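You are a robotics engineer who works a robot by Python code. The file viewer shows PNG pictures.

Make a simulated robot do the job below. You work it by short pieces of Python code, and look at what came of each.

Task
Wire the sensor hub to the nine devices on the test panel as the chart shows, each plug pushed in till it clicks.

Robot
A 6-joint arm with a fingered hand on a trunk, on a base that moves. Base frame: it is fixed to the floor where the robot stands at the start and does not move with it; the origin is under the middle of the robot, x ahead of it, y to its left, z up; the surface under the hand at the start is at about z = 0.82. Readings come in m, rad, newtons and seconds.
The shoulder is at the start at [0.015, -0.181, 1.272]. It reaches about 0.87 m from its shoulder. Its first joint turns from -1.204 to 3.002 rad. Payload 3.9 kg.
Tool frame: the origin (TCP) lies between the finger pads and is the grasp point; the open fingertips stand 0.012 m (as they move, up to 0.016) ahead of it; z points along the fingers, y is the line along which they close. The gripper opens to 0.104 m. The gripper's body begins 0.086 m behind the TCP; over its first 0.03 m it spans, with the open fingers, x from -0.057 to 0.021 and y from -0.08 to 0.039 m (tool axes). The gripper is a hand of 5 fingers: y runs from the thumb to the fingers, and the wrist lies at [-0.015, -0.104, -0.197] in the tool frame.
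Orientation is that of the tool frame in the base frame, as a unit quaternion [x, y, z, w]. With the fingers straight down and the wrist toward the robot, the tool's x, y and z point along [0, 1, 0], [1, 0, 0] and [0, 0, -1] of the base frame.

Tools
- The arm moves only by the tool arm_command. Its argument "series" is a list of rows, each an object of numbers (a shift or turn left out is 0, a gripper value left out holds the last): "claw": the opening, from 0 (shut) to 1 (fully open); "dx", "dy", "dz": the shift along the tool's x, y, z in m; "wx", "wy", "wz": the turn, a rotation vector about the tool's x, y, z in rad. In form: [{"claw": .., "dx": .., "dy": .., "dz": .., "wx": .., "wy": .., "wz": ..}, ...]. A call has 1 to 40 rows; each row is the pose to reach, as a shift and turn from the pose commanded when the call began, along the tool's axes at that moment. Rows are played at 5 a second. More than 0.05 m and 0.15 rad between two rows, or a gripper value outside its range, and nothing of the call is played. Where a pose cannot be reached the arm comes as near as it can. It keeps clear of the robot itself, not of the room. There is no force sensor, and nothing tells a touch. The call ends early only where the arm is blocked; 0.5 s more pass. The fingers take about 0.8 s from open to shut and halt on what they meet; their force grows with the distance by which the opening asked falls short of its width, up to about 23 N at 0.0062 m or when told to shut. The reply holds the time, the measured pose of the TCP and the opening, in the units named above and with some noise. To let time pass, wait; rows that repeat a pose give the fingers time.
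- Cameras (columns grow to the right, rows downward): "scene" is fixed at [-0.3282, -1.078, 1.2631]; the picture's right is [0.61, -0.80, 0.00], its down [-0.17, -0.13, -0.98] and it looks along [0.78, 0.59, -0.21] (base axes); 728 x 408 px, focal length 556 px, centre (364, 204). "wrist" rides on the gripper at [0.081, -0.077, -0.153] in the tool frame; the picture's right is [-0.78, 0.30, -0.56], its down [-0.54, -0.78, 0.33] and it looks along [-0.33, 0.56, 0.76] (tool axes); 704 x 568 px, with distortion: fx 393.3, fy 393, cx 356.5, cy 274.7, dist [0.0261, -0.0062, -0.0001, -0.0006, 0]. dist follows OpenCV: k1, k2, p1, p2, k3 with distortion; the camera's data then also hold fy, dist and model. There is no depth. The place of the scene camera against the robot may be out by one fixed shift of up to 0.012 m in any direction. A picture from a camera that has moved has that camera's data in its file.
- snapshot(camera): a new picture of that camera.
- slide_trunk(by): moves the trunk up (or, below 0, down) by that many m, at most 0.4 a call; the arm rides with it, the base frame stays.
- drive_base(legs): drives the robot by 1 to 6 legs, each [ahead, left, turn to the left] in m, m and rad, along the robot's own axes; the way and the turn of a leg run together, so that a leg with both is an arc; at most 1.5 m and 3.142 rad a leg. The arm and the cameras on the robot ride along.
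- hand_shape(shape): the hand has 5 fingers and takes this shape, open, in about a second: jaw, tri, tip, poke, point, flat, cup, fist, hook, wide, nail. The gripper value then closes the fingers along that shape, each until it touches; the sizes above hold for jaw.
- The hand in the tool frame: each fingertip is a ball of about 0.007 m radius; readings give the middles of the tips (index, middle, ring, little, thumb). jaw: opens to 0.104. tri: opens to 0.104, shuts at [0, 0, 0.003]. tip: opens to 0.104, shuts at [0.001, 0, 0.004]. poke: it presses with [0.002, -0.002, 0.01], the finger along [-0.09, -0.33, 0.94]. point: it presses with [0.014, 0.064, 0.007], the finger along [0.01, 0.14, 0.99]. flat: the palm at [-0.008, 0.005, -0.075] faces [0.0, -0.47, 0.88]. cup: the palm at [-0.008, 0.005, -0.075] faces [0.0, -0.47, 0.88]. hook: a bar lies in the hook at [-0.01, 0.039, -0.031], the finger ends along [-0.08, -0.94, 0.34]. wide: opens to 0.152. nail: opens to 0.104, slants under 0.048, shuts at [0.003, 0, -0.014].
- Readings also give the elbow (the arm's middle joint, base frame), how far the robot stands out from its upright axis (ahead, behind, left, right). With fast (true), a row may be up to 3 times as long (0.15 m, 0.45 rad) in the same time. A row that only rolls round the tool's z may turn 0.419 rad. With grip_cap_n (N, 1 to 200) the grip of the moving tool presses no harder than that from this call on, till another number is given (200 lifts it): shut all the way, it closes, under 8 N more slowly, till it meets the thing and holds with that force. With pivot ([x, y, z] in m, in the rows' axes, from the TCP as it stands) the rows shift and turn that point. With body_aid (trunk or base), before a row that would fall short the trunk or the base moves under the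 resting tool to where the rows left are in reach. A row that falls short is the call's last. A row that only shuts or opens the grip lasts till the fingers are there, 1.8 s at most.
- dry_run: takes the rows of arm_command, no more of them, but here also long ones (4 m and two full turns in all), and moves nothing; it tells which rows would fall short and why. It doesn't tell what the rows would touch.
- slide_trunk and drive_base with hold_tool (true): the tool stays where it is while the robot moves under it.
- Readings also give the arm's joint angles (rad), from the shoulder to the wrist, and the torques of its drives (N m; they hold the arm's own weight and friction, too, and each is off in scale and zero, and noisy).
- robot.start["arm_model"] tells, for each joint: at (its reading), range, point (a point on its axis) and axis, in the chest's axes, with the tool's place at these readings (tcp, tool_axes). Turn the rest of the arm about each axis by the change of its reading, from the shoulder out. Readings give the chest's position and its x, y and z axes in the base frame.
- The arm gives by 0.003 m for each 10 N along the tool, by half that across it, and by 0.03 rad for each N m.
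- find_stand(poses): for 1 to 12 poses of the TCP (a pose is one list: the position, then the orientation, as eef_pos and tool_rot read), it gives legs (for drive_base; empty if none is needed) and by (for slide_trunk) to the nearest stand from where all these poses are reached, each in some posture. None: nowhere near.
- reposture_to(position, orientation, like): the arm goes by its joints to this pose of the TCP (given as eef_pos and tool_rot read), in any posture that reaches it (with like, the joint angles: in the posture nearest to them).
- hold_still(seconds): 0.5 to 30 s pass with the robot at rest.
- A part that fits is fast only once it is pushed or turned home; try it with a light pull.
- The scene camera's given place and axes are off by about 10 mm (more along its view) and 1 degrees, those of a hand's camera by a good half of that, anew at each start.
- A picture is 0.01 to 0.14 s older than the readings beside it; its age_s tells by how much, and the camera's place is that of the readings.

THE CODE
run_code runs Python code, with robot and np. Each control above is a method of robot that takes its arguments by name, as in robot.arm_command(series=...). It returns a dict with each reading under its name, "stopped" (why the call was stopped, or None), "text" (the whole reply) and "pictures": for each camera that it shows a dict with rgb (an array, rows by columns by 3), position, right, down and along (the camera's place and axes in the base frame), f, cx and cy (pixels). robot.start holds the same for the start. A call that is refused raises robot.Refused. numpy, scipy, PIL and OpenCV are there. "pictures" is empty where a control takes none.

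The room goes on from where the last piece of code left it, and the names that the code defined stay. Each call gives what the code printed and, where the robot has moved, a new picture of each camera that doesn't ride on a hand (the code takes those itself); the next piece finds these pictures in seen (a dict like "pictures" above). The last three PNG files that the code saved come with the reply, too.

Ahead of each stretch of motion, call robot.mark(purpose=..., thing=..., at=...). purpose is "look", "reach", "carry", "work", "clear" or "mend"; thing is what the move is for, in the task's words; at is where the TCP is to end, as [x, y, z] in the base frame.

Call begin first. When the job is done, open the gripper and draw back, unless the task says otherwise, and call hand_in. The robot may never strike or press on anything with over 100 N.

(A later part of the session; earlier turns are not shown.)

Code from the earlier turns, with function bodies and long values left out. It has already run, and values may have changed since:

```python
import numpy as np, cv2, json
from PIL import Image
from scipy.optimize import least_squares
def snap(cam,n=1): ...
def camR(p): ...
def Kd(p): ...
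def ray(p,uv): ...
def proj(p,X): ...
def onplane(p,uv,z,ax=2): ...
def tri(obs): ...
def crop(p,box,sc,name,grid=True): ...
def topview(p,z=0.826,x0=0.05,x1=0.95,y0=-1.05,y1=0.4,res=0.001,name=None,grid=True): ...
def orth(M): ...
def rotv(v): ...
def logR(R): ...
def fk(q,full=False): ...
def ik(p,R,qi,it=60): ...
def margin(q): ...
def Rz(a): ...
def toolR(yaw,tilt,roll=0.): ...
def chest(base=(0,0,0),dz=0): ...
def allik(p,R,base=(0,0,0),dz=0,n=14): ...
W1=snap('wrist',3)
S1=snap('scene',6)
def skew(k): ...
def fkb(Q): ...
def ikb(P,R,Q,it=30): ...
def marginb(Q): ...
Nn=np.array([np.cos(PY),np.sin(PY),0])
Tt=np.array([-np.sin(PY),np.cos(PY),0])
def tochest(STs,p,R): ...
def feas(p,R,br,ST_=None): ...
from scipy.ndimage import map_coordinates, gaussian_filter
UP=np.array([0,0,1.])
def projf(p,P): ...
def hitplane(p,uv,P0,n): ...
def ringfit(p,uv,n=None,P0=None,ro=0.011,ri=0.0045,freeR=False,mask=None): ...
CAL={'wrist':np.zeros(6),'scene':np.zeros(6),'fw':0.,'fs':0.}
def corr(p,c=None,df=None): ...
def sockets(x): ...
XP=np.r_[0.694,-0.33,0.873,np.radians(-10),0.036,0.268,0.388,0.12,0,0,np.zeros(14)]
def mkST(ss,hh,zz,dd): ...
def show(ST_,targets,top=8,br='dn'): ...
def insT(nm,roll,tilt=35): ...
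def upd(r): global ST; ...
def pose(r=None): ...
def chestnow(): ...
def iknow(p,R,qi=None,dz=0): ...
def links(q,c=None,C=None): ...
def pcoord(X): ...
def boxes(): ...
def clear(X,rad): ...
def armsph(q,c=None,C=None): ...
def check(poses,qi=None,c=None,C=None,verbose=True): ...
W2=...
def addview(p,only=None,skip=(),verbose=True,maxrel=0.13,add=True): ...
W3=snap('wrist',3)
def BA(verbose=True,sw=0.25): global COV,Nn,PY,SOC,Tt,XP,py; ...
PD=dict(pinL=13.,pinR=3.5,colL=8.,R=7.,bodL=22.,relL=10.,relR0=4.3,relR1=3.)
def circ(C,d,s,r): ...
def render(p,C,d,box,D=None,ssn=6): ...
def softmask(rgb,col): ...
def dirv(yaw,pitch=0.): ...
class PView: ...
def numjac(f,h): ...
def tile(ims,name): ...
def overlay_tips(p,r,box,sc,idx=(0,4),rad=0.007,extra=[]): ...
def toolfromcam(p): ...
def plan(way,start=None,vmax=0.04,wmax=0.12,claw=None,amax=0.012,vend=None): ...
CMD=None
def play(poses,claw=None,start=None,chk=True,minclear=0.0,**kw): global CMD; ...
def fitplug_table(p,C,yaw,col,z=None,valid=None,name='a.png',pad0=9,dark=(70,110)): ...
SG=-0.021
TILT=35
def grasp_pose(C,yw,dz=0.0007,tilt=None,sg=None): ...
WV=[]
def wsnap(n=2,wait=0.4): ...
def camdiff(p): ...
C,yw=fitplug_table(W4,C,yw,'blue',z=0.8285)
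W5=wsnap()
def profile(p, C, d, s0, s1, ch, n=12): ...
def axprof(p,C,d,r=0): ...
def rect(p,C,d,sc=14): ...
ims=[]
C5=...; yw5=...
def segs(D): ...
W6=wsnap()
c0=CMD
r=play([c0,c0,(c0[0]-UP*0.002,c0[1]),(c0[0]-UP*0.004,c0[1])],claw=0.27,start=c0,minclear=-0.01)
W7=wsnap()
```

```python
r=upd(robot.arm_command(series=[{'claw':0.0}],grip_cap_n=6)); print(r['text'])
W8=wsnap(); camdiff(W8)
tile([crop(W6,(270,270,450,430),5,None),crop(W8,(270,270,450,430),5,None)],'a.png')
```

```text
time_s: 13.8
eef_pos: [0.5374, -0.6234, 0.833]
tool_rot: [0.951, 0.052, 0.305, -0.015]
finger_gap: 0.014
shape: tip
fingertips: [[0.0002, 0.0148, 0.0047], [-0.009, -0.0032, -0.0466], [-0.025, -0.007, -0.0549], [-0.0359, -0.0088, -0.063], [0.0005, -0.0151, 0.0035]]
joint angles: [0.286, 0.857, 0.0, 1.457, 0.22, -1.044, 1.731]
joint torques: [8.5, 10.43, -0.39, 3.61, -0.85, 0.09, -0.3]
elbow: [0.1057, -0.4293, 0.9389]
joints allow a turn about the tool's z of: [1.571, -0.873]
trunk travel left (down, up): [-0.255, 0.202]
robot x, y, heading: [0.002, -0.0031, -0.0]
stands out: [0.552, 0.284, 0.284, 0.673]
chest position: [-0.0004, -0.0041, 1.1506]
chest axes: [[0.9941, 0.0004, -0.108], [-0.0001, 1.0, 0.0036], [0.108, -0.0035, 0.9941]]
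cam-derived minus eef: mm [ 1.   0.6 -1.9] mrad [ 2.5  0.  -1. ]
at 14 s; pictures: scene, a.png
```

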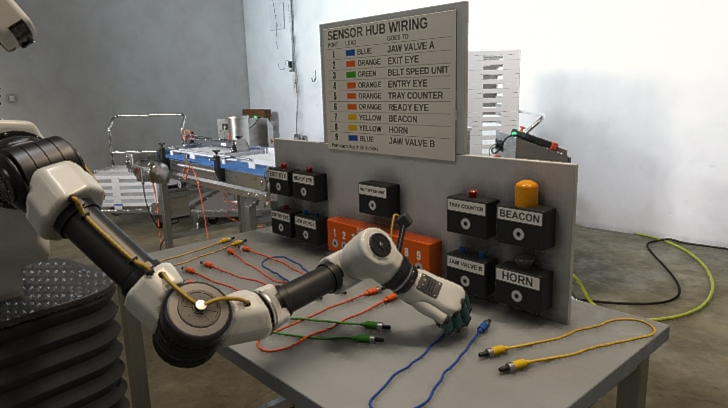

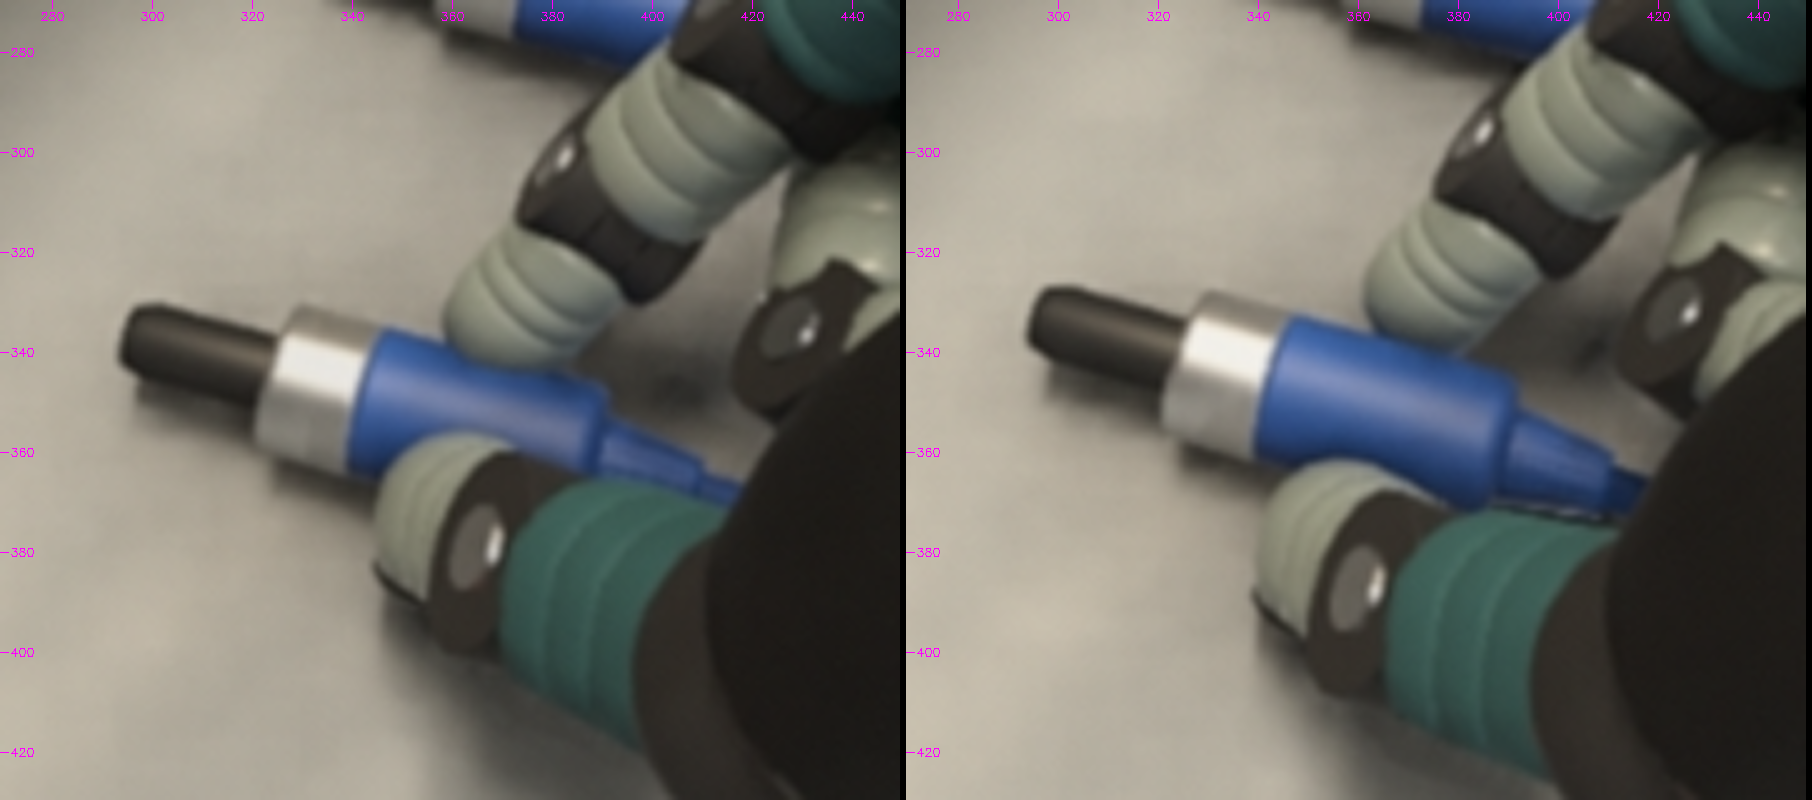

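```python
r=upd(robot.arm_command(series=[{'claw':0.0}],grip_cap_n=12)); print(r['time_s'],r['eef_pos'],r['finger_gap'],r['fingertips'],r['joint torques'])
W9=wsnap(); camdiff(W9)
tile([crop(W8,(270,270,450,430),5,None),crop(W9,(270,270,450,430),5,None)],'a.png')
```

```text
14.6 [0.536, -0.6243, 0.8307] 0.0096 [[0.0013, 0.0099, 0.0042], [-0.0092, -0.003, -0.0507], [-0.0241, -0.0069, -0.0591], [-0.0362, -0.0083, -0.0647], [0.0012, -0.0132, 0.0039]] [8.08, 11.95, -0.14, 3.13, -0.98, 0.1, -0.2]
cam-derived minus eef: mm [ 2.6  2.  -0.2] mrad [ 4.4  1.8 -0.4]
at 15 s; pictures: scene, a.png
```

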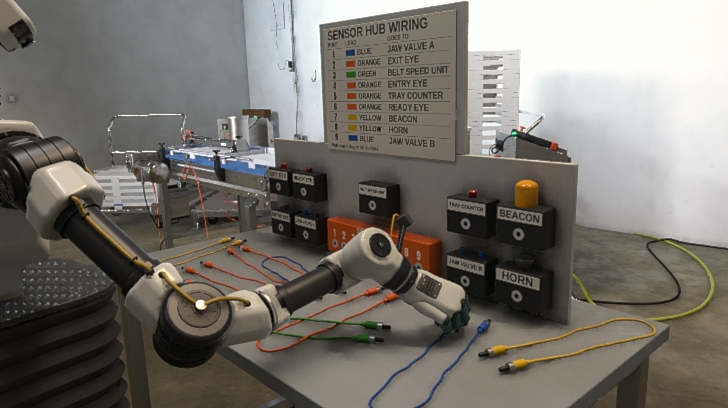

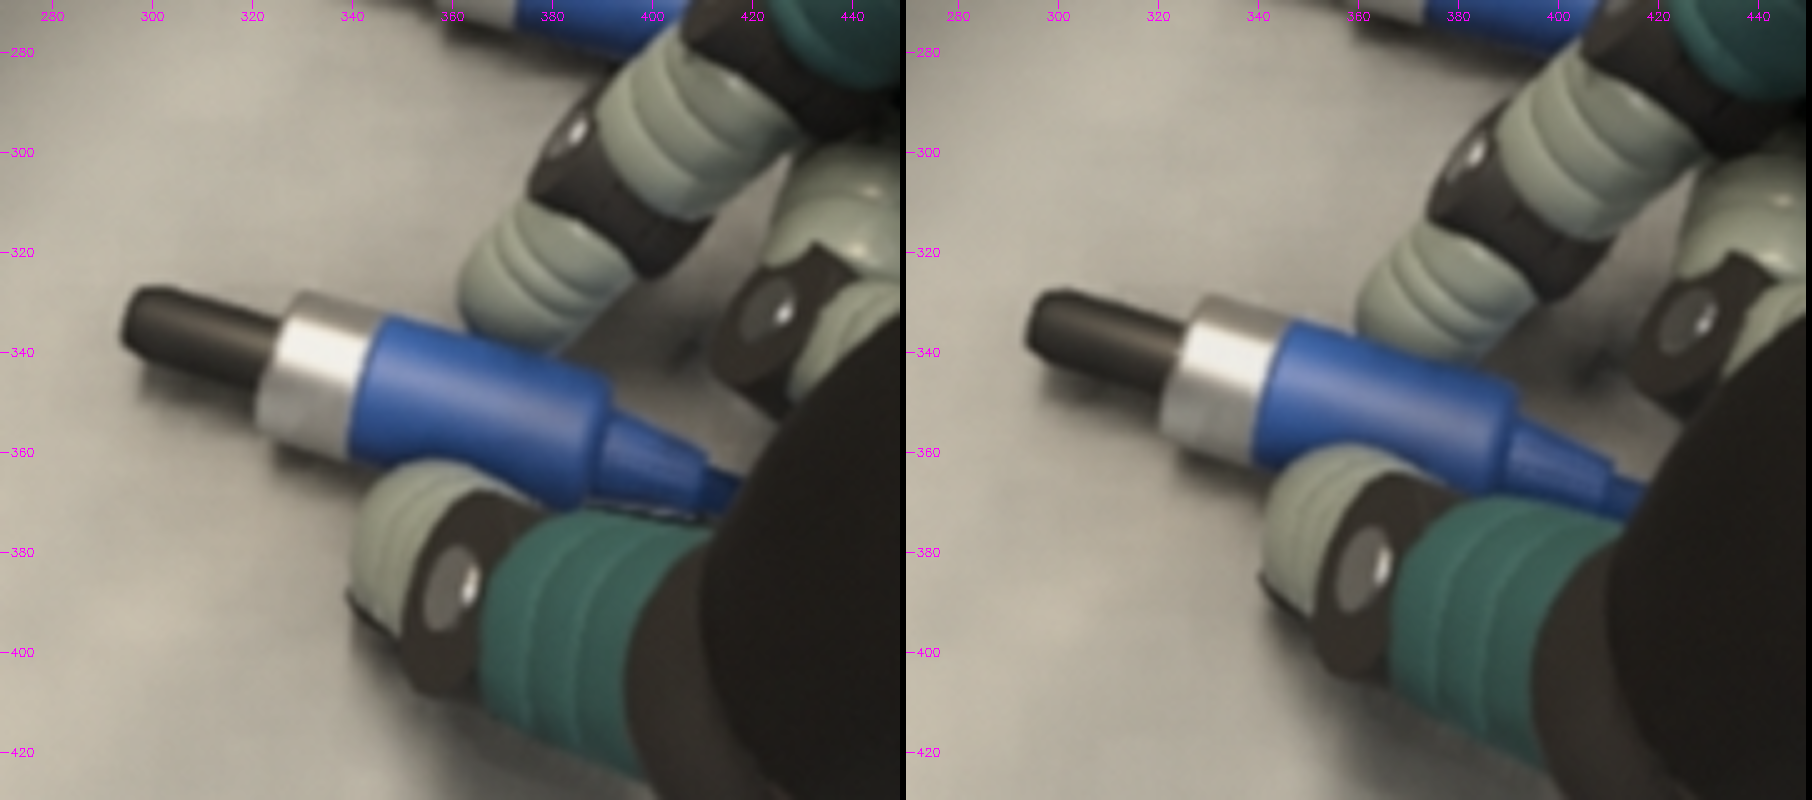

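```python
FM=np.ones((568,704),np.uint8)
cv2.fillPoly(FM,[np.array([(337,392),(339,368),(348,357),(362,353),(378,359),(386,363),(400,364),(412,366),(420,350),(470,350),(470,440),(337,440)])],0)
cv2.fillPoly(FM,[np.array([(356,330),(358,340),(366,345),(378,346),(388,342),(402,330),(420,300),(370,300)])],0)
FM=FM>0
def tpose(p=None):
    p=WV[-1] if p is None else p
    return toolfromcam(p)
def toolcam(p):
    q=corr(p); P,R=toolfromcam(p); o=dict(q); o.pop('_raw'); o['position']=R.T@(q['position']-P)
    for k in ('right','down','along'): o[k]=R.T@q[k]
    return o
def fit_inhand(p,prior,col,sd_depth=0.5,sd_pitch=1.0,name='a.png',dark=(70,110),pad0=7,pinw=0.7,valid=None):
    q=toolcam(p); C0,d0=prior; G0=C0+d0*SG
    vv=G0-q['position']; vv-=d0*(vv@d0); vv/=np.linalg.norm(vv); a=np.cross(d0,vv)
    def g(x):
        d=d0+a*np.radians(x[3])+vv*np.radians(x[4]); d/=np.linalg.norm(d)
        return G0+(d0*x[0]+a*x[1]+vv*x[2])*1e-3-d*SG,d
    v=PView(q,C0,d0,col,pad=pad0+2,valid=FM if valid is None else valid,dark=dark,pinw=pinw); x=np.zeros(5)
    for sig,pad in [(2.5,pad0),(1.2,4),(0.7,3)]:
        v.setw(*g(x),pad); f=lambda x:np.r_[v.res(*g(x),sig),x[2]/sd_depth*1.0,x[4]/sd_pitch*1.0]
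        x=least_squares(f,x,jac=numjac(f,[.15,.15,.5,.3,1.]),max_nfev=15).x
    C,d=g(x); print('in hand: d(along,side,depth mm; yaw,tilt deg)',x.round(2),'grip pt',((C+d*SG)*1e3).round(1),'dir',d.round(3),'rms %.3f'%np.sqrt(np.mean(f(x)**2)))
    if name: Image.fromarray(v.draw(C,d,6)).save(name)
    return C,d
C9,yw9=fitplug_table(W9,C5,yw5,'blue',z=0.8285,valid=FM)
P,R=tpose(W9); IH0=(R.T@(C9-P),R.T@dirv(np.radians(yw9))); print(IH0,IH0[0]+IH0[1]*SG)
def ins_pose(nm,IH,gap,roll=0,S=None,n=None):
    """tool pose that puts the collar front 'gap' before the face, plug along the socket axis"""
    S=SOC[nm] if S is None else S; n=Nn if n is None else n
    R=toolR(np.degrees(np.arctan2(n[1],n[0])),TILT,roll); d=R@IH[1]; ax=np.cross(d,n); R=rotv(ax/max(np.linalg.norm(ax),1e-12)*np.arctan2(np.linalg.norm(ax),d@n))@R
    return S-n*gap-R@IH[0],R
pre=ins_pose('B',IH0,0.016+0.025)
robot.mark(purpose='carry',thing='blue plug to JAW VALVE B',at=ins_pose('B',IH0,0)[0].tolist())
check([ins_pose('B',IH0,0)])
cs=CMD
ps=plan([(cs[0]+UP*0.035,cs[1]),pre],start=cs,vmax=0.02,amax=0.006)
r=play(ps,start=cs,minclear=-0.005); print(r['fingertips'],r['joint torques'])
W10=wsnap(); camdiff(W10); print((tpose()[0]-pre[0])*1e3)
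IH1=fit_inhand(W10,IH0,'blue')
crop(W10,(150,220,470,440),4,'b.png');
```

```text
plug [ 0.5618 -0.6182  0.8285] yaw 7.2 rms 0.161
(array([ 0.0179, -0.0016,  0.0154]), array([ 0.8131, -0.0181,  0.5819])) [ 0.0009 -0.0012  0.0031]
{'err': 0.0, 'margin': 0.75, 'sv': 0.098, 'jump': 0.0, 'clear': (0.024, 'TRAY', 0, 0), 'q': array([ 0.8 ,  0.49,  0.  ,  1.09, -0.29, -1.26,  1.78])}
t 16.8 pos [ 0.5812 -0.5796  0.8762] err mm [-0.2 -0.6  2.8] mrad [ 0. -0. -4.] gap 0.0095
[[0.001, 0.0117, 0.0043], [-0.0087, -0.0036, -0.0582], [-0.0255, -0.0046, -0.0656], [-0.0367, -0.0057, -0.0701], [0.0008, -0.0125, 0.0028]] [13.7, 8.78, -0.33, 6.17, -1.19, 0.51, -0.12]
cam-derived minus eef: mm [ 1.7  0.8 -2.2] mrad [ 0.5 -0.9 -0.6]
[1.5092 0.176  0.6023]
in hand: d(along,side,depth mm; yaw,tilt deg) [-0.26 -0.02 -0.16  0.29 -1.18] grip pt [ 0.7 -1.3  2.9] dir [ 0.822 -0.031  0.568] rms 0.144
at 17 s; pictures: scene, a.png, b.png
```

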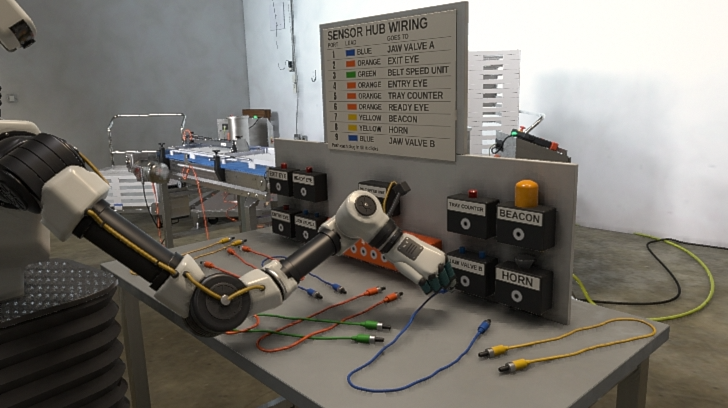

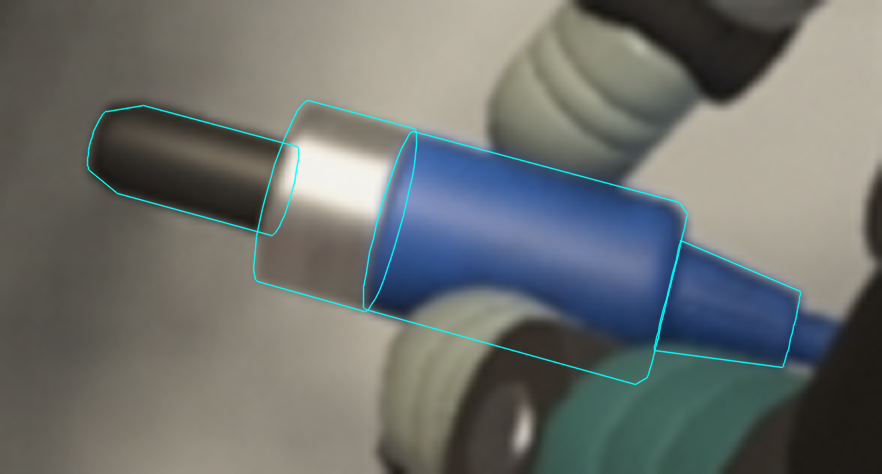

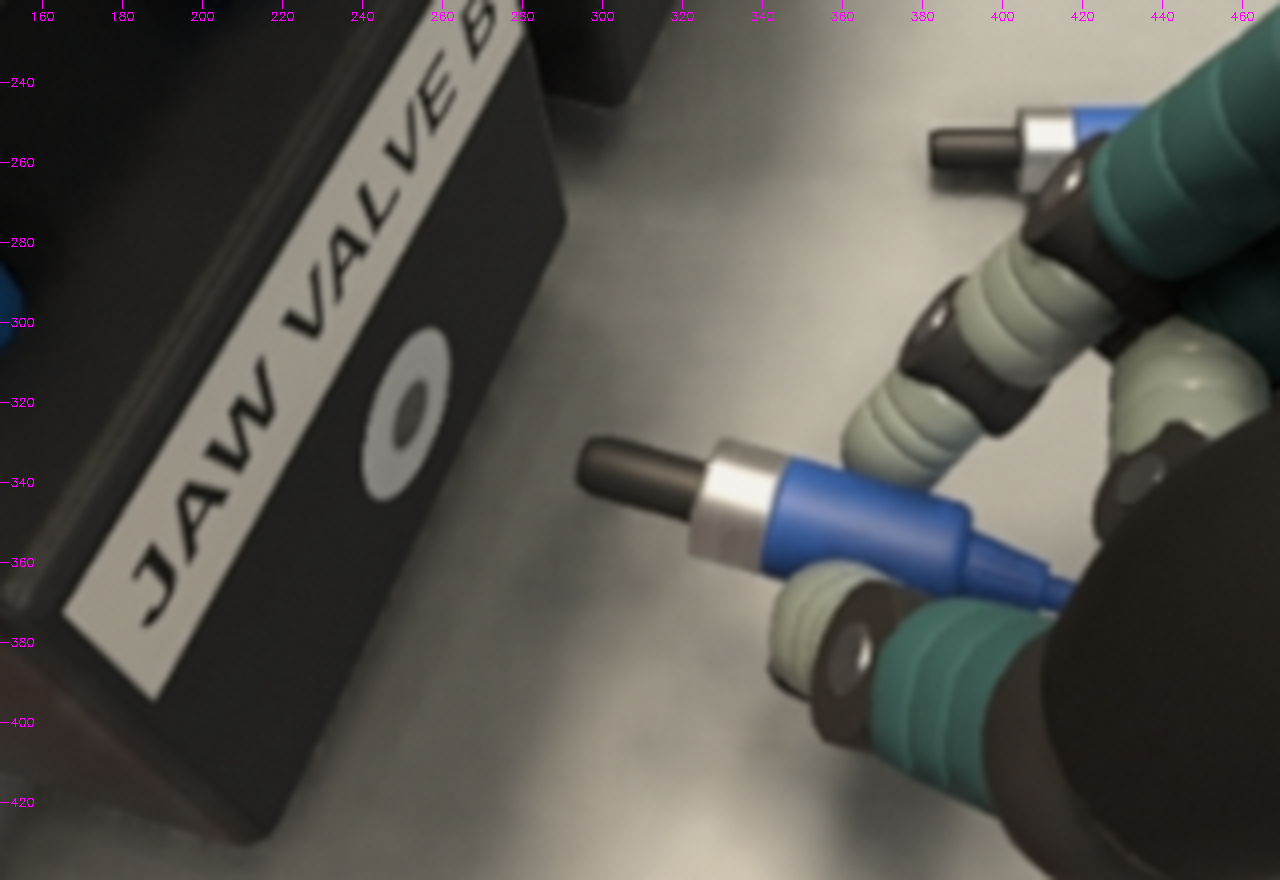

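```python
addview(W10); BA(False); print(XP[:4],CAL)
qs,qw=corr(S1),corr(W1)
for col,xy,yw in [('blue',(0.553,-0.347),-110),('blue',(0.501,-0.321),-102),('orange',(0.602,-0.415),-15),('orange',(0.596,-0.467),-5)]:
    Cc=onplane(qw,projf(corr(W1,np.array([-0.0004,-0.0001,0,-0.0035,-0.0008,-0.0029])),np.r_[xy,0.828]),0.829)
    Cc,yw=fitplug_table(W1,Cc,yw,col,z=0.829,name=None)
    VV=[PView(qw,Cc,dirv(np.radians(yw)),col,pinw=0.3),PView(qs,Cc,dirv(np.radians(yw)),col,pinw=0.3,dark=(40,80))]; x=np.r_[Cc*1e3,yw]
    for sig,pad in [(2,6),(0.7,3)]:
        f=lambda x:np.concatenate([v.res(x[:3]*1e-3,dirv(np.radians(x[3])),sig) for v in VV])
        for v in VV: v.setw(x[:3]*1e-3,dirv(np.radians(x[3])),pad)
        x=least_squares(f,x,jac=numjac(f,np.r_[.3,.3,.3,.7]),max_nfev=15).x
    print(col,x.round(2),'below socket',round(SOC['p5'][2]*1e3-x[2],2))
def seen_socket(p,nm,verbose=True):
    """socket as seen in this picture: shift of the world (perpendicular to the view ray) that matches the ring"""
    o=addview(p,only=[nm],verbose=verbose,add=False,maxrel=0.16)
    if nm not in o: return None
    q=corr(p); v=ray(q,o[nm]); X=q['position']+v*((SOC[nm]-q['position'])@v)
    if verbose: print('seen - model mm (n,t,z)',(np.array([Nn,Tt,UP])@(X-SOC[nm])*1e3).round(2))
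    return X
def report(p,IH,nm,S=None):
    P,R=toolfromcam(p); S=SOC[nm] if S is None else S; B=np.array([Nn,Tt,UP])
    C=P+R@IH[0]; d=R@IH[1]; print('collar (n,t,z) mm',(B@(C-S)*1e3).round(2),'tip',(B@(C+d*0.016-S)*1e3).round(2),'yaw,pitch deg',np.degrees((B@d)[1:]).round(2))
    return B@(C-S),B@d
SB=seen_socket(W10,'B'); report(W10,IH1,'B',SB); report(W10,IH0,'B',SB)
```

```text
B d px [-0.24 -0.04] rel 0.06 c 93 OK
HORN d px [ 0.02 -0.16] rel 0.06 c 100 OK
TRAY d px [-0.78  0.4 ] rel 0.08 c 107 OK
[ 0.6942 -0.3243  0.8706 -0.1822] {'wrist': array([-0.0073, -0.002 , -0.0007,  0.0006, -0.0018, -0.0074]), 'scene': array([ 0.0035,  0.0006, -0.0009,  0.0013, -0.0024,  0.0278]), 'fw': np.float64(0.00035832055775441825), 'fs': np.float64(-0.00028177415520980154)}
plug [ 0.5509 -0.34    0.829 ] yaw -113.6 rms 0.129
blue [ 551.72 -340.61  828.95 -111.64] below socket 41.63
plug [ 0.5003 -0.3152  0.829 ] yaw -106.3 rms 0.115
blue [ 500.6  -315.41  828.93 -105.6 ] below socket 41.65
plug [ 0.6015 -0.4059  0.829 ] yaw -16.5 rms 0.128
orange [ 601.66 -405.88  829.02  -16.12] below socket 41.56
plug [ 0.5947 -0.4566  0.829 ] yaw -7.5 rms 0.114
orange [ 595.12 -457.36  828.61   -8.56] below socket 41.97
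B d px [ 0.08 -0.07] rel 0.06 c 93 OK
seen - model mm (n,t,z) [-0.02 -0.04  0.01]
collar (n,t,z) mm [-40.05   1.04   1.95] tip [-24.05   1.17   2.24] yaw,pitch deg [0.49 1.01]
collar (n,t,z) mm [-39.78   0.72   1.45] tip [-23.78   0.65   1.46] yaw,pitch deg [-0.25  0.05]
at 17 s; pictures: none, as the robot has not moved
```

```python
ZP=SOC['p5'][2]-0.0419
def mix(a,b,w=0.5):
    d=a[1]*(1-w)+b[1]*w; return a[0]*(1-w)+b[0]*w,d/np.linalg.norm(d)
IH=mix(IH0,IH1)
tg=ins_pose('B',IH,0.019,S=SB); st=tpose()
r=play(plan([tg],start=st,vmax=0.01,amax=0.005,vend=0.003),start=st,minclear=0.005); print(r['joint torques'])
W11=wsnap(); print((tpose()[0]-tg[0])*1e3,logR(tpose()[1]@tg[1].T)*1e3)
report(W11,IH,'B',SB)
def overlay(p,IH,S,box=(230,280,430,410),sc=7,name='a.png'):
    q=corr(p); P,R=toolfromcam(p); im=crop(p,box,sc,None); px=lambda X:np.round((projf(q,X)-box[:2]+.5)*sc*4).astype(np.int32)
    for rr in (4.3,11.25): cv2.polylines(im,[px(circ(S,Nn,0,rr))],True,(255,255,0),1,cv2.LINE_AA,2)
    for g in segs(PD)[:3]:
        cv2.polylines(im,[cv2.convexHull(px(np.concatenate([circ(P+R@IH[0],R@IH[1],a,r) for a,r in g[1]])))],True,(0,255,255),1,cv2.LINE_AA,2)
    if name: Image.fromarray(im).save(name)
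    return im
overlay(W11,IH,SB);
```

```text
t 17.9 pos [ 0.6004 -0.5832  0.873 ] err mm [-2.9  0.2  0.5] mrad [-1. -8.  3.] gap 0.01
[14.61, 7.48, -0.39, 6.07, -1.32, 0.55, -0.07]
[-1.0345 -1.0079 -0.0248] [-2.2947 -7.1549  2.5863]
collar (n,t,z) mm [-19.82  -1.12   0.15] tip [-3.82 -1.08  0.27] yaw,pitch deg [0.15 0.43]
at 18 s; pictures: scene, a.png
```

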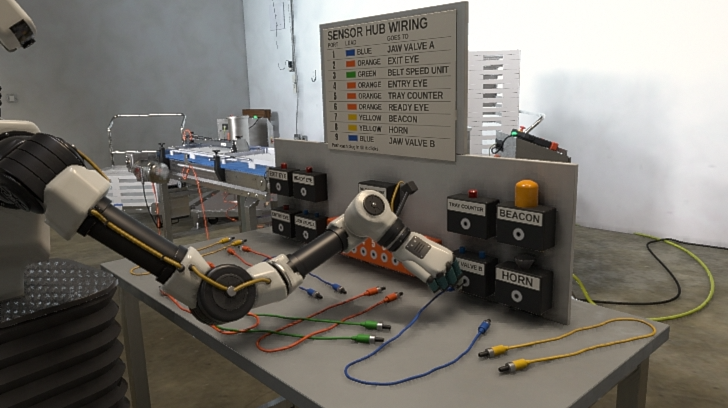

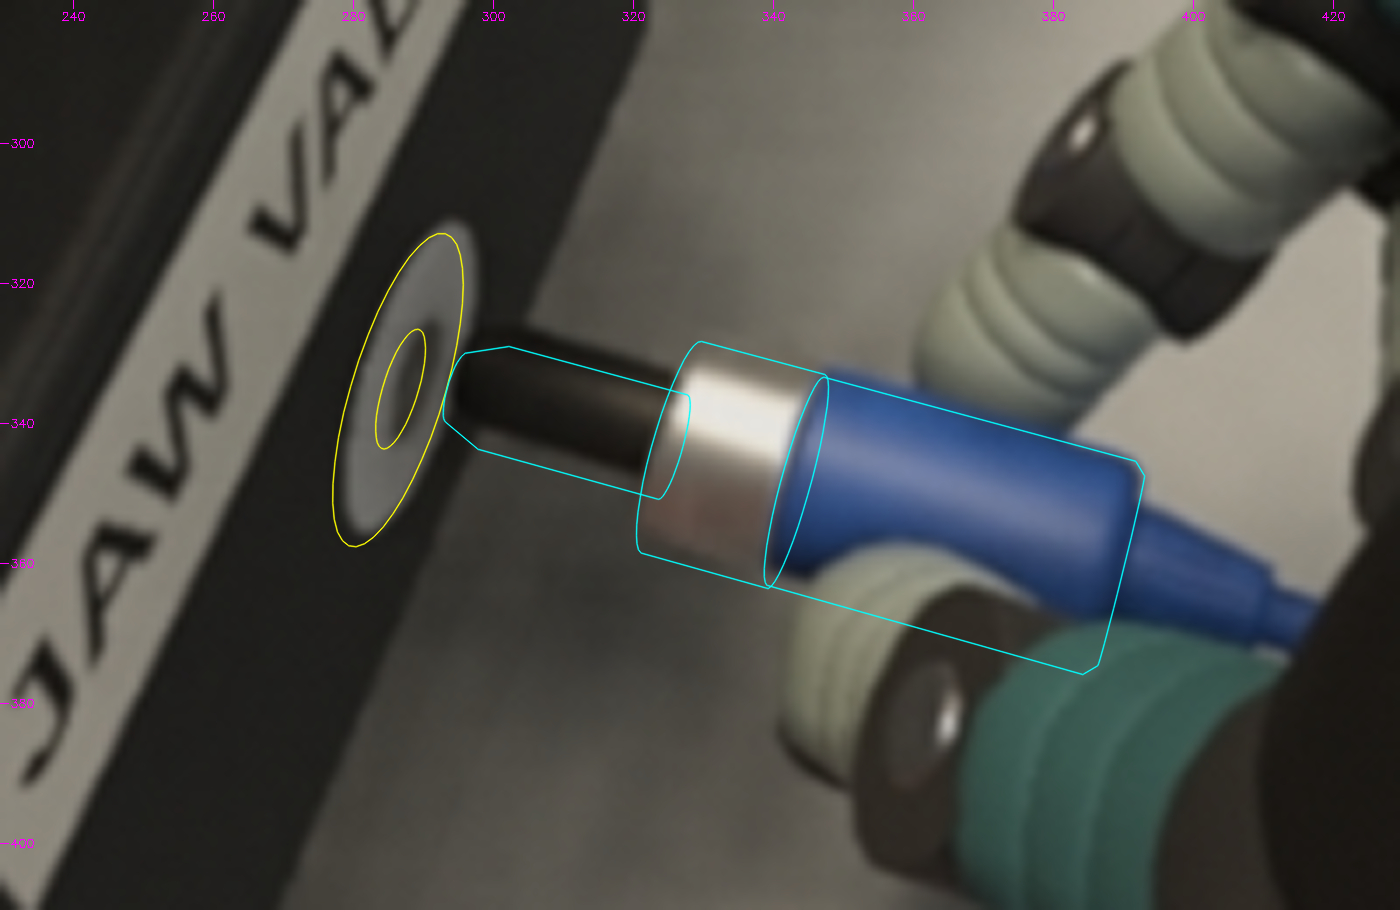

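```python
def edge_model(cam,C,d,D=None):
    """3D points on visible plug edges with 3D tangents; returns pts,tangents,ids"""
    D=D or PD; v=cam-C; sc=v@d; v=v-d*sc; L=np.linalg.norm(v); v/=L; a=np.cross(d,v); b=-D['colL']-D['bodL']
    P=[];T=[];I=[]
    def sil(s0,r0,s1,r1,n,idn):
        for sg in (1,-1):
            for u in (np.arange(n)+.5)/n:
                s=s0+(s1-s0)*u; r=r0+(r1-r0)*u; k=r*1e-3/L; e=sg*a*np.sqrt(1-k*k)+v*k
                P.append(C+d*s*1e-3+e*r*1e-3); T.append(d*(s1-s0)+e*(r1-r0)); I.append(idn*2+(sg<0))
    def arc(s,r,angs,idn):
        for th in np.radians(angs):
            P.append(C+d*s*1e-3+r*1e-3*(v*np.cos(th)+a*np.sin(th))); T.append(-v*np.sin(th)+a*np.cos(th)); I.append(idn*2)
    sil(12.5,D['pinR'],3.0,D['pinR'],9,0); sil(-1.2,D['R']+.2,-D['colL']+1.2,D['R']+.2,6,1); sil(-D['colL']-1.5,D['R'],b+2,D['R'],16,2); sil(b-2.5,D['relR0']-.35,b-9,D['relR1']+.14,6,3)
    fr=lambda s:180 if sc*1e3<s else 0
    arc(D['pinL'],D['pinR']-1.2,fr(D['pinL'])+np.linspace(-35,35,4),4)
    if sc<0: arc(0,D['R']+.2,np.r_[np.linspace(-62,-36,4),np.linspace(-20,20,5),np.linspace(36,62,4)],5) if False else arc(0,D['R']+.2,np.linspace(-62,62,13),5)
    arc(-D['colL'],D['R']+.1,np.linspace(-62,62,13),6)
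    return np.array(P),np.array(T),np.array(I)
def edge_measure(p,C,d,rng_=3.0,valid=None,D=None,img=None):
    P,T,I=edge_model(p['position'],C,d,D); uv=projf(p,P); t=projf(p,P+T/np.linalg.norm(T,axis=1,keepdims=True)*1e-4)-uv; t/=np.linalg.norm(t,axis=1,keepdims=True); n=np.c_[-t[:,1],t[:,0]]
    ts=np.arange(-rng_-.5,rng_+.51,0.25); S=uv[:,None,None]+n[:,None,None]*ts[None,:,None,None]+t[:,None,None]*np.array([-1,0,1.])[None,None,:,None]
    im=p['rgb'].astype(np.float32); pr=cv2.remap(im,S[...,0].reshape(len(P),-1).astype(np.float32),S[...,1].reshape(len(P),-1).astype(np.float32),cv2.INTER_CUBIC).reshape(len(P),len(ts),3,3).mean(2)
    g=pr[:,4:]-pr[:,:-4]; tt=ts[2:-2]; gl=g.mean(-1,keepdims=True); gc=g-gl
    wc=np.where((I//2==2)|(I//2==3),3.0,1.0)[:,None]
    m=np.sqrt(gl[...,0]**2+wc**2*(gc**2).sum(-1)); m2=m*np.exp(-0.5*(tt/(rng_*0.9))**2); k=m2.argmax(1); off=np.zeros(len(P)); w=np.zeros(len(P))
    for i in range(len(P)):
        j=k[i]
        while 0<j<len(tt)-1 and max(m[i,j-1],m[i,j+1])>m[i,j]: j+=1 if m[i,j+1]>m[i,j-1] else -1
        if j<2 or j>len(tt)-3: continue
        c=np.polyfit(tt[j-2:j+3],m[i,j-2:j+3],2)
        if c[0]>=0: continue
        off[i]=np.clip(-c[1]/2/c[0],tt[j]-.3,tt[j]+.3); w[i]=min(1,m[i,j]/14)*(m[i,j]>3.5)
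    if valid is not None:
        ij=np.round(uv).astype(int); w*=valid[np.clip(ij[:,1],0,567),np.clip(ij[:,0],0,703)]
    return uv+n*off[:,None],n,w,I
EB={}
def edgefit(p,g,x,prior,valid=None,rngs=(5,3.5,2,2),hide=None,D=None):
    for rr in rngs:
        Dx=D(x) if D else None
        e,n,w,I=edge_measure(p,*g(x),rr,valid,Dx)
        if hide is not None: w=w*hide(*edge_model(p['position'],*g(x),Dx))
        def f(x):
            P,T,I2=edge_model(p['position'],*g(x),D(x) if D else None)
            if len(P)!=len(e): return np.r_[np.full(len(e),9.),prior(x)]
            return np.r_[((projf(p,P)-e)*n).sum(1)*w/0.5,prior(x)]
        x=least_squares(f,x,loss='cauchy',f_scale=1.0,jac=numjac(f,np.full(len(x),.05)),max_nfev=20).x
    res=f(x)[:len(e)]*0.5/np.maximum(w,1e-6)
    return x,(e,w,I,res)
def draw_edges(p,C,d,info,sc=7,D=None):
    e,w,I,res=info; uv=projf(p,np.concatenate([circ(C,d,17,5),circ(C,d,0,9),circ(C,d,-32,9),circ(C,d,-43,5)])); lo=np.maximum(np.floor(uv.min(0)-8).astype(int),0); hi=np.ceil(uv.max(0)+8).astype(int)
    box=(lo[0],lo[1],hi[0],hi[1]); im=crop(p,box,sc,None,grid=False); im=(255*(im/255.)**0.75).astype(np.uint8)
    px=lambda u:np.round((u-lo+.5)*sc*4).astype(np.int32)
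    for g in segs(D or PD): cv2.polylines(im,[cv2.convexHull(px(projf(p,np.concatenate([circ(C,d,a,r) for a,r in g[1]]))))],True,(0,255,255),1,cv2.LINE_AA,2)
    for u,ww in zip(e,w):
        if ww>0: cv2.circle(im,tuple(px(u).tolist()),8,(255,0,255),-1,cv2.LINE_AA,2)
    return im
def efit_inhand(p,prior,sd_depth=0.5,sd_pitch=2.0,name='a.png',valid=None,freeD=False,hide=None,rngs=(5,3.5,2,2)):
    q=toolcam(p); C0,d0=prior; G0=C0+d0*SG
    vv=G0-q['position']; vv-=d0*(vv@d0); vv/=np.linalg.norm(vv); a=np.cross(d0,vv)
    def g(x):
        d=d0+a*np.radians(x[3])+vv*np.radians(x[4]); d/=np.linalg.norm(d)
        return G0+(d0*x[0]+a*x[1]+vv*x[2])*1e-3-d*SG,d
    D=(lambda x:dict(PD,**{k:PD[k]+x[5+i] for i,k in enumerate(['pinL','pinR','colL','R'])})) if freeD else None
    x,info=edgefit(q,g,np.zeros(9 if freeD else 5),lambda x:[x[2]/sd_depth,x[4]/sd_pitch],FM if valid is None else valid,D=D,hide=hide,rngs=rngs)
    C,d=g(x); e,w,I,res=info
    print('in hand: d(along,side,depth mm; yaw,away deg)',x.round(2),'grip pt',((C+d*SG)*1e3).round(1),'dir',d.round(3),'n',int((w>0).sum()),'med %.2f'%np.median(np.abs(res[w>0])))
    if freeD: print({int(k):round(float(np.median(res[(I==k)&(w>0)])),2) for k in np.unique(I[w>0])})
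    im=draw_edges(q,C,d,info,D=D(x) if D else None)
    if name: Image.fromarray(im).save(name)
    global LASTIM; LASTIM=im
    return C,d
ims=[]
P,R=tpose(W5); IH5=(R.T@(C5-P),R.T@dirv(np.radians(yw5)))
for W,pr in [(W5,IH5),(W8,IH0),(W9,IH0),(W10,IH0),(W11,IH0)]:
    efit_inhand(W,pr,sd_depth=0.1,sd_pitch=10,name=None,freeD=True,valid=np.ones_like(FM) if W is W5 else None); ims.append(LASTIM)
tile(ims[:1]+ims[2:3],'a.png'); tile(ims[3:],'b.png')
```

```text
in hand: d(along,side,depth mm; yaw,away deg) [-0.33 -0.22  0.01 -0.66 -1.76  0.76  0.03 -0.25 -0.22] grip pt [ 0.1 -0.5  3.7] dir [ 0.834 -0.004  0.552] n 104 med 0.16
{0: -0.02, 1: -0.01, 2: 0.01, 3: -0.17, 4: 0.02, 5: 0.15, 6: -0.37, 7: 0.24, 8: -0.01, 10: 0.03, 12: -0.11}
in hand: d(along,side,depth mm; yaw,away deg) [-0.2  -0.46 -0.   -0.83  3.61  2.23  0.13  0.08 -0.11] grip pt [ 0.8 -0.8  2.9] dir [0.782 0.02  0.623] n 69 med 0.13
{0: 0.06, 1: 0.08, 2: -0.09, 3: -0.13, 4: 0.11, 6: 0.06, 8: 0.01, 10: 0.01, 12: -0.07}
in hand: d(along,side,depth mm; yaw,away deg) [-0.22  0.12 -0.   -1.24  3.39  2.22  0.11  0.08 -0.08] grip pt [ 0.7 -1.3  3. ] dir [0.786 0.025 0.618] n 70 med 0.11
{0: 0.02, 1: 0.05, 2: -0.11, 3: -0.15, 4: 0.08, 6: 0.02, 8: -0.02, 10: 0.02, 12: -0.08}
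in hand: d(along,side,depth mm; yaw,away deg) [-0.76  0.01 -0.   -0.1  -0.51  1.61  0.09 -0.21 -0.12] grip pt [ 0.3 -1.2  2.7] dir [ 0.818 -0.02   0.575] n 70 med 0.11
{0: 0.01, 1: 0.06, 2: -0.1, 3: -0.05, 4: 0.1, 6: -0.03, 8: -0.0, 10: 0.05, 12: -0.09}
in hand: d(along,side,depth mm; yaw,away deg) [-0.72 -0.49 -0.   -1.65  1.49  2.22  0.1  -0.29 -0.05] grip pt [ 0.4 -0.8  2.6] dir [0.806 0.019 0.592] n 64 med 0.12
{0: 0.04, 1: 0.04, 2: 0.01, 3: -0.11, 4: -0.08, 6: 0.07, 8: 0.0, 10: 0.16, 12: -0.07}
at 18 s; pictures: a.png
```

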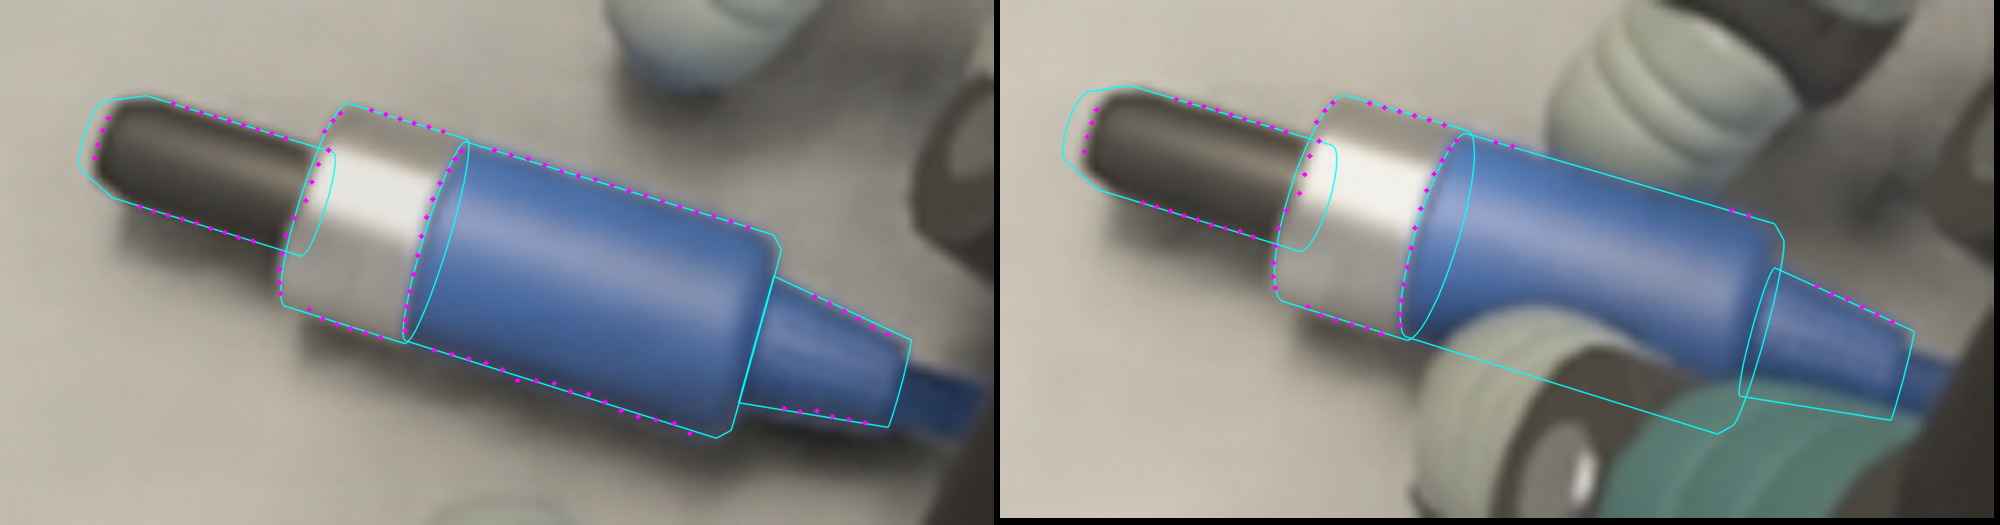

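```python
def edge_model(cam,C,d,D=None):
    D=D or PD; v=cam-C; sc=v@d; v=v-d*sc; L=np.linalg.norm(v); v/=L; a=np.cross(d,v); b=-D['colL']-D['bodL']
    P=[];T=[];I=[]
    def sil(s0,r0,s1,r1,n,idn):
        for sg in (1,-1):
            for u in (np.arange(n)+.5)/n:
                s=s0+(s1-s0)*u; r=r0+(r1-r0)*u; k=r*1e-3/L; e=sg*a*np.sqrt(1-k*k)+v*k
                P.append(C+d*s*1e-3+e*r*1e-3); T.append(d*(s1-s0)+e*(r1-r0)); I.append(idn*2+(sg<0))
    def arc(s,r,angs,idn):
        for th in np.radians(angs):
            P.append(C+d*s*1e-3+r*1e-3*(v*np.cos(th)+a*np.sin(th))); T.append(-v*np.sin(th)+a*np.cos(th)); I.append(idn*2)
    sil(12.5,D['pinR'],3.5,D['pinR'],9,0); sil(-1.5,D['colR'],-D['colL']+1.2,D['colR'],6,1); sil(-D['colL']-1.5,D['R'],b+2,D['R'],16,2); sil(b-2.5,D['relR0']-.35,b-9,D['relR1']+.14,6,3)
    arc(D['pinL'],D['pinR']-1.2,(0 if sc*1e3<D['pinL'] else 180)+np.linspace(-35,35,5),4)
    arc(0,D['colR'],np.linspace(-62,62,13),5)
    arc(-D['colL'],D['R']+.1,np.linspace(-62,62,13),6)
    arc(b,D['R']-0.5,[-62,-55,-48,48,55,62],7)
    return np.array(P),np.array(T),np.array(I)
PD.update(colR=7.4,R=7.2,pinR=3.78)
ims=[]
for W,pr in [(W5,IH5),(W8,IH0),(W9,IH0),(W10,IH0),(W11,IH0)]:
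    efit_inhand(W,pr,sd_depth=0.1,sd_pitch=10,name=None,freeD=True,valid=np.ones_like(FM) if W is W5 else None)
    Cc,dc=efit_inhand(W,pr,sd_depth=3,sd_pitch=10,name=None,valid=np.ones_like(FM) if W is W5 else None)
    ims.append(rect(toolcam(W),Cc,dc,12)); print()
Image.fromarray((255*(np.concatenate(ims,0)/255.)**0.7).astype(np.uint8)).save('a.png')
```

```text
in hand: d(along,side,depth mm; yaw,away deg) [-0.41 -0.23  0.01 -0.63  0.24 -0.06 -0.03 -0.19 -0.15] grip pt [ 0.1 -0.5  3.6] dir [0.815 0.009 0.579] n 111 med 0.14
{0: 0.02, 1: -0.01, 2: -0.23, 3: -0.01, 4: 0.04, 5: 0.07, 6: -0.56, 7: 0.24, 8: 0.01, 10: -0.03, 12: -0.13, 14: -0.13}
in hand: d(along,side,depth mm; yaw,away deg) [ 0.02 -0.2   1.98 -0.69 -0.12] grip pt [-0.6  0.3  5.3] dir [0.819 0.008 0.574] n 111 med 0.11

in hand: d(along,side,depth mm; yaw,away deg) [-0.18 -0.45  0.   -0.83  4.84  0.76  0.06  0.14  0.01] grip pt [ 0.8 -0.8  2.9] dir [0.769 0.029 0.638] n 73 med 0.10
{0: 0.06, 1: 0.06, 2: -0.1, 3: -0.1, 4: 0.04, 6: 0.03, 8: -0.02, 10: 0.03, 12: -0.09, 14: 0.18}
in hand: d(along,side,depth mm; yaw,away deg) [ 0.13 -0.51  1.25 -0.74  0.36] grip pt [ 0.4 -0.3  4. ] dir [ 0.813 -0.004  0.582] n 74 med 0.12

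in hand: d(along,side,depth mm; yaw,away deg) [-0.2   0.12  0.   -1.24  3.9   0.64  0.04  0.11  0.03] grip pt [ 0.7 -1.3  3.1] dir [0.781 0.029 0.624] n 74 med 0.10
{0: 0.05, 1: 0.07, 2: -0.04, 3: -0.17, 4: 0.03, 6: 0.01, 8: -0.0, 10: 0.06, 12: -0.1, 14: 0.38}
in hand: d(along,side,depth mm; yaw,away deg) [ 0.07  0.06  1.03 -1.12  0.19] grip pt [ 0.4 -0.9  4. ] dir [0.816 0.001 0.578] n 75 med 0.14

in hand: d(along,side,depth mm; yaw,away deg) [-0.77  0.02  0.01 -0.1   0.47  0.49  0.03 -0.2  -0.  ] grip pt [ 0.2 -1.2  2.7] dir [ 0.809 -0.013  0.587] n 74 med 0.09
{0: 0.03, 1: 0.04, 2: -0.12, 3: -0.01, 4: 0.05, 6: -0.03, 8: 0.03, 10: 0.06, 12: -0.18, 14: 0.45}
in hand: d(along,side,depth mm; yaw,away deg) [-0.2  -0.04  1.7   0.03 -2.22] grip pt [-0.2 -0.5  4.3] dir [ 0.833 -0.034  0.553] n 74 med 0.11

in hand: d(along,side,depth mm; yaw,away deg) [-0.76 -0.52  0.   -1.6   2.27  0.91  0.03 -0.35 -0.03] grip pt [ 0.4 -0.7  2.5] dir [0.798 0.023 0.602] n 68 med 0.14
{0: 0.04, 1: 0.04, 2: 0.19, 3: -0.26, 4: 0.02, 6: 0.0, 8: -0.02, 10: 0.19, 12: -0.08, 14: 0.36}
in hand: d(along,side,depth mm; yaw,away deg) [-0.02 -0.6   1.34 -1.48 -1.32] grip pt [ 0.3 -0.1  3.9] dir [ 0.831 -0.004  0.556] n 67 med 0.10
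at 18 s; pictures: a.png
```

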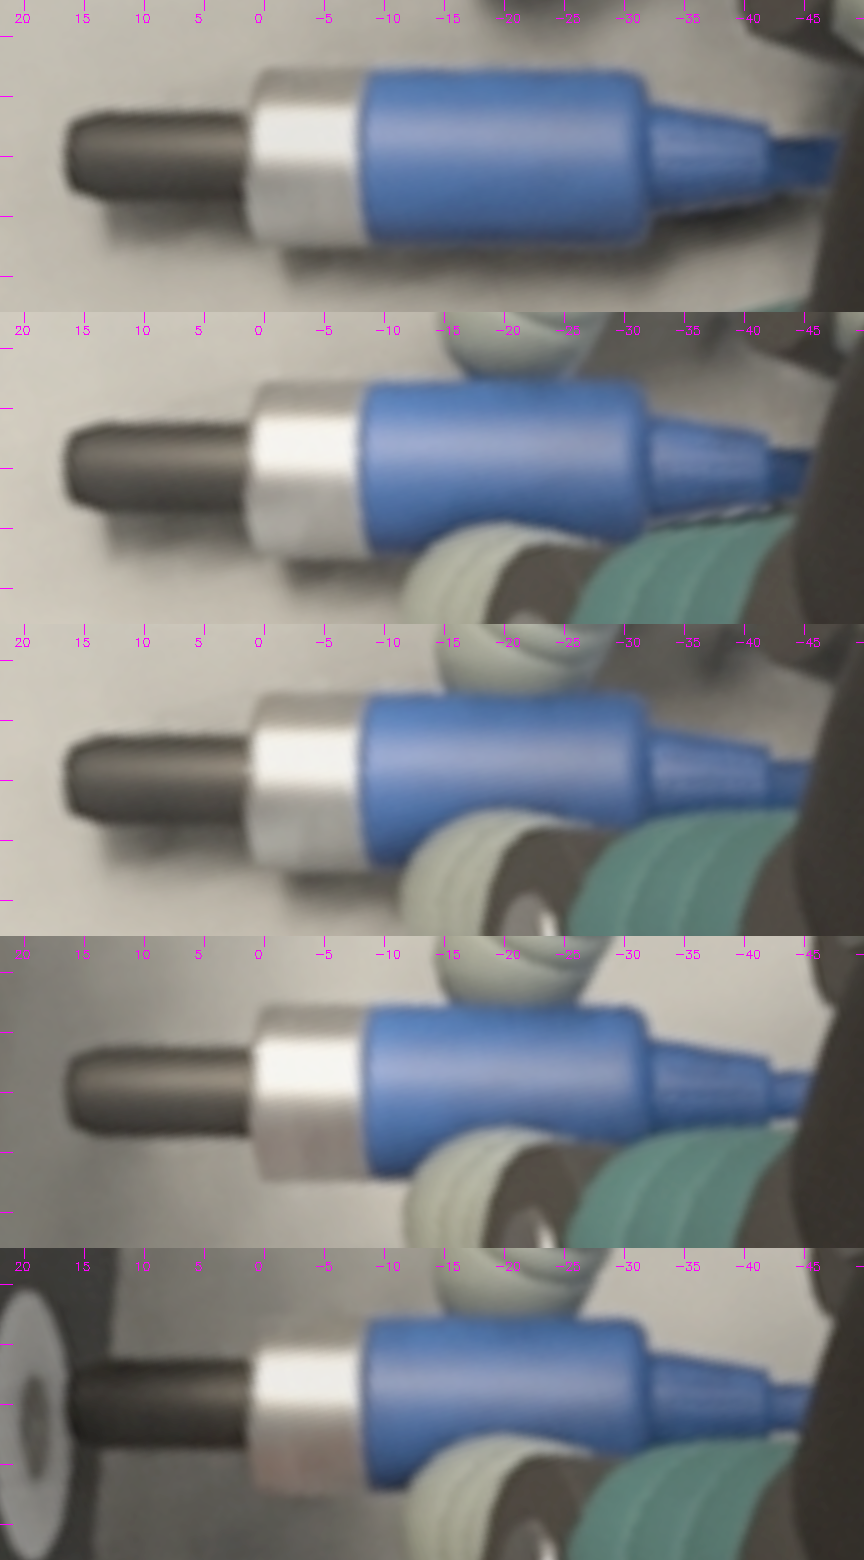

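```python
for k in ['pinL','pinR','colL','R','bodL','colR','relL']: PD[k]*=0.9935
def plugmask(p,IH,dil=2):
    q=toolcam(p); m=np.zeros((568,704),np.uint8)
    for g in segs(PD): cv2.fillConvexPoly(m,np.round(cv2.convexHull(projf(q,np.concatenate([circ(IH[0],IH[1],a,r) for a,r in g[1]])).astype(np.float32))).astype(np.int32),1)
    return cv2.dilate(m,np.ones((2*dil+1,2*dil+1),np.uint8))==0
def seen_socket(p,nm,IH=None,S0=None,verbose=True):
    q=corr(p); S0=SOC[nm] if S0 is None else S0; mask=None if IH is None else plugmask(p,IH)
    o=ringfit(q,projf(q,S0),P0=S0,ro=0.01125,ri=0.0043,mask=mask)
    if o is None: return None
    o=ringfit(q,o['uv'],P0=S0,ro=0.01125,ri=0.0043,mask=mask)
    v=ray(q,o['uv']); X=q['position']+v*((S0-q['position'])@v)
    if verbose: print('ring rel %.2f c %.0f'%(o['rel'],o['c'][1]),'seen - model mm (n,t,z)',(np.array([Nn,Tt,UP])@(X-SOC[nm])*1e3).round(2))
    return X if o['rel']<0.2 and o['c'][1]>20 else None
IH=efit_inhand(W11,IH0,sd_depth=0.7,sd_pitch=3,name=None)
SB=seen_socket(W11,'B',IH); report(W11,IH,'B',SB); overlay(W11,IH,SB);
```

```text
in hand: d(along,side,depth mm; yaw,away deg) [-0.28 -0.58  0.04 -1.5  -1.21] grip pt [ 0.8 -0.7  2.8] dir [ 0.83  -0.003  0.557] n 67 med 0.10
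ring rel 0.10 c 67 seen - model mm (n,t,z) [-0.58 -1.06  0.28]
collar (n,t,z) mm [-19.42  -1.13   0.45] tip [-3.43 -1.44  0.92] yaw,pitch deg [-1.11  1.66]
at 18 s; pictures: a.png
```

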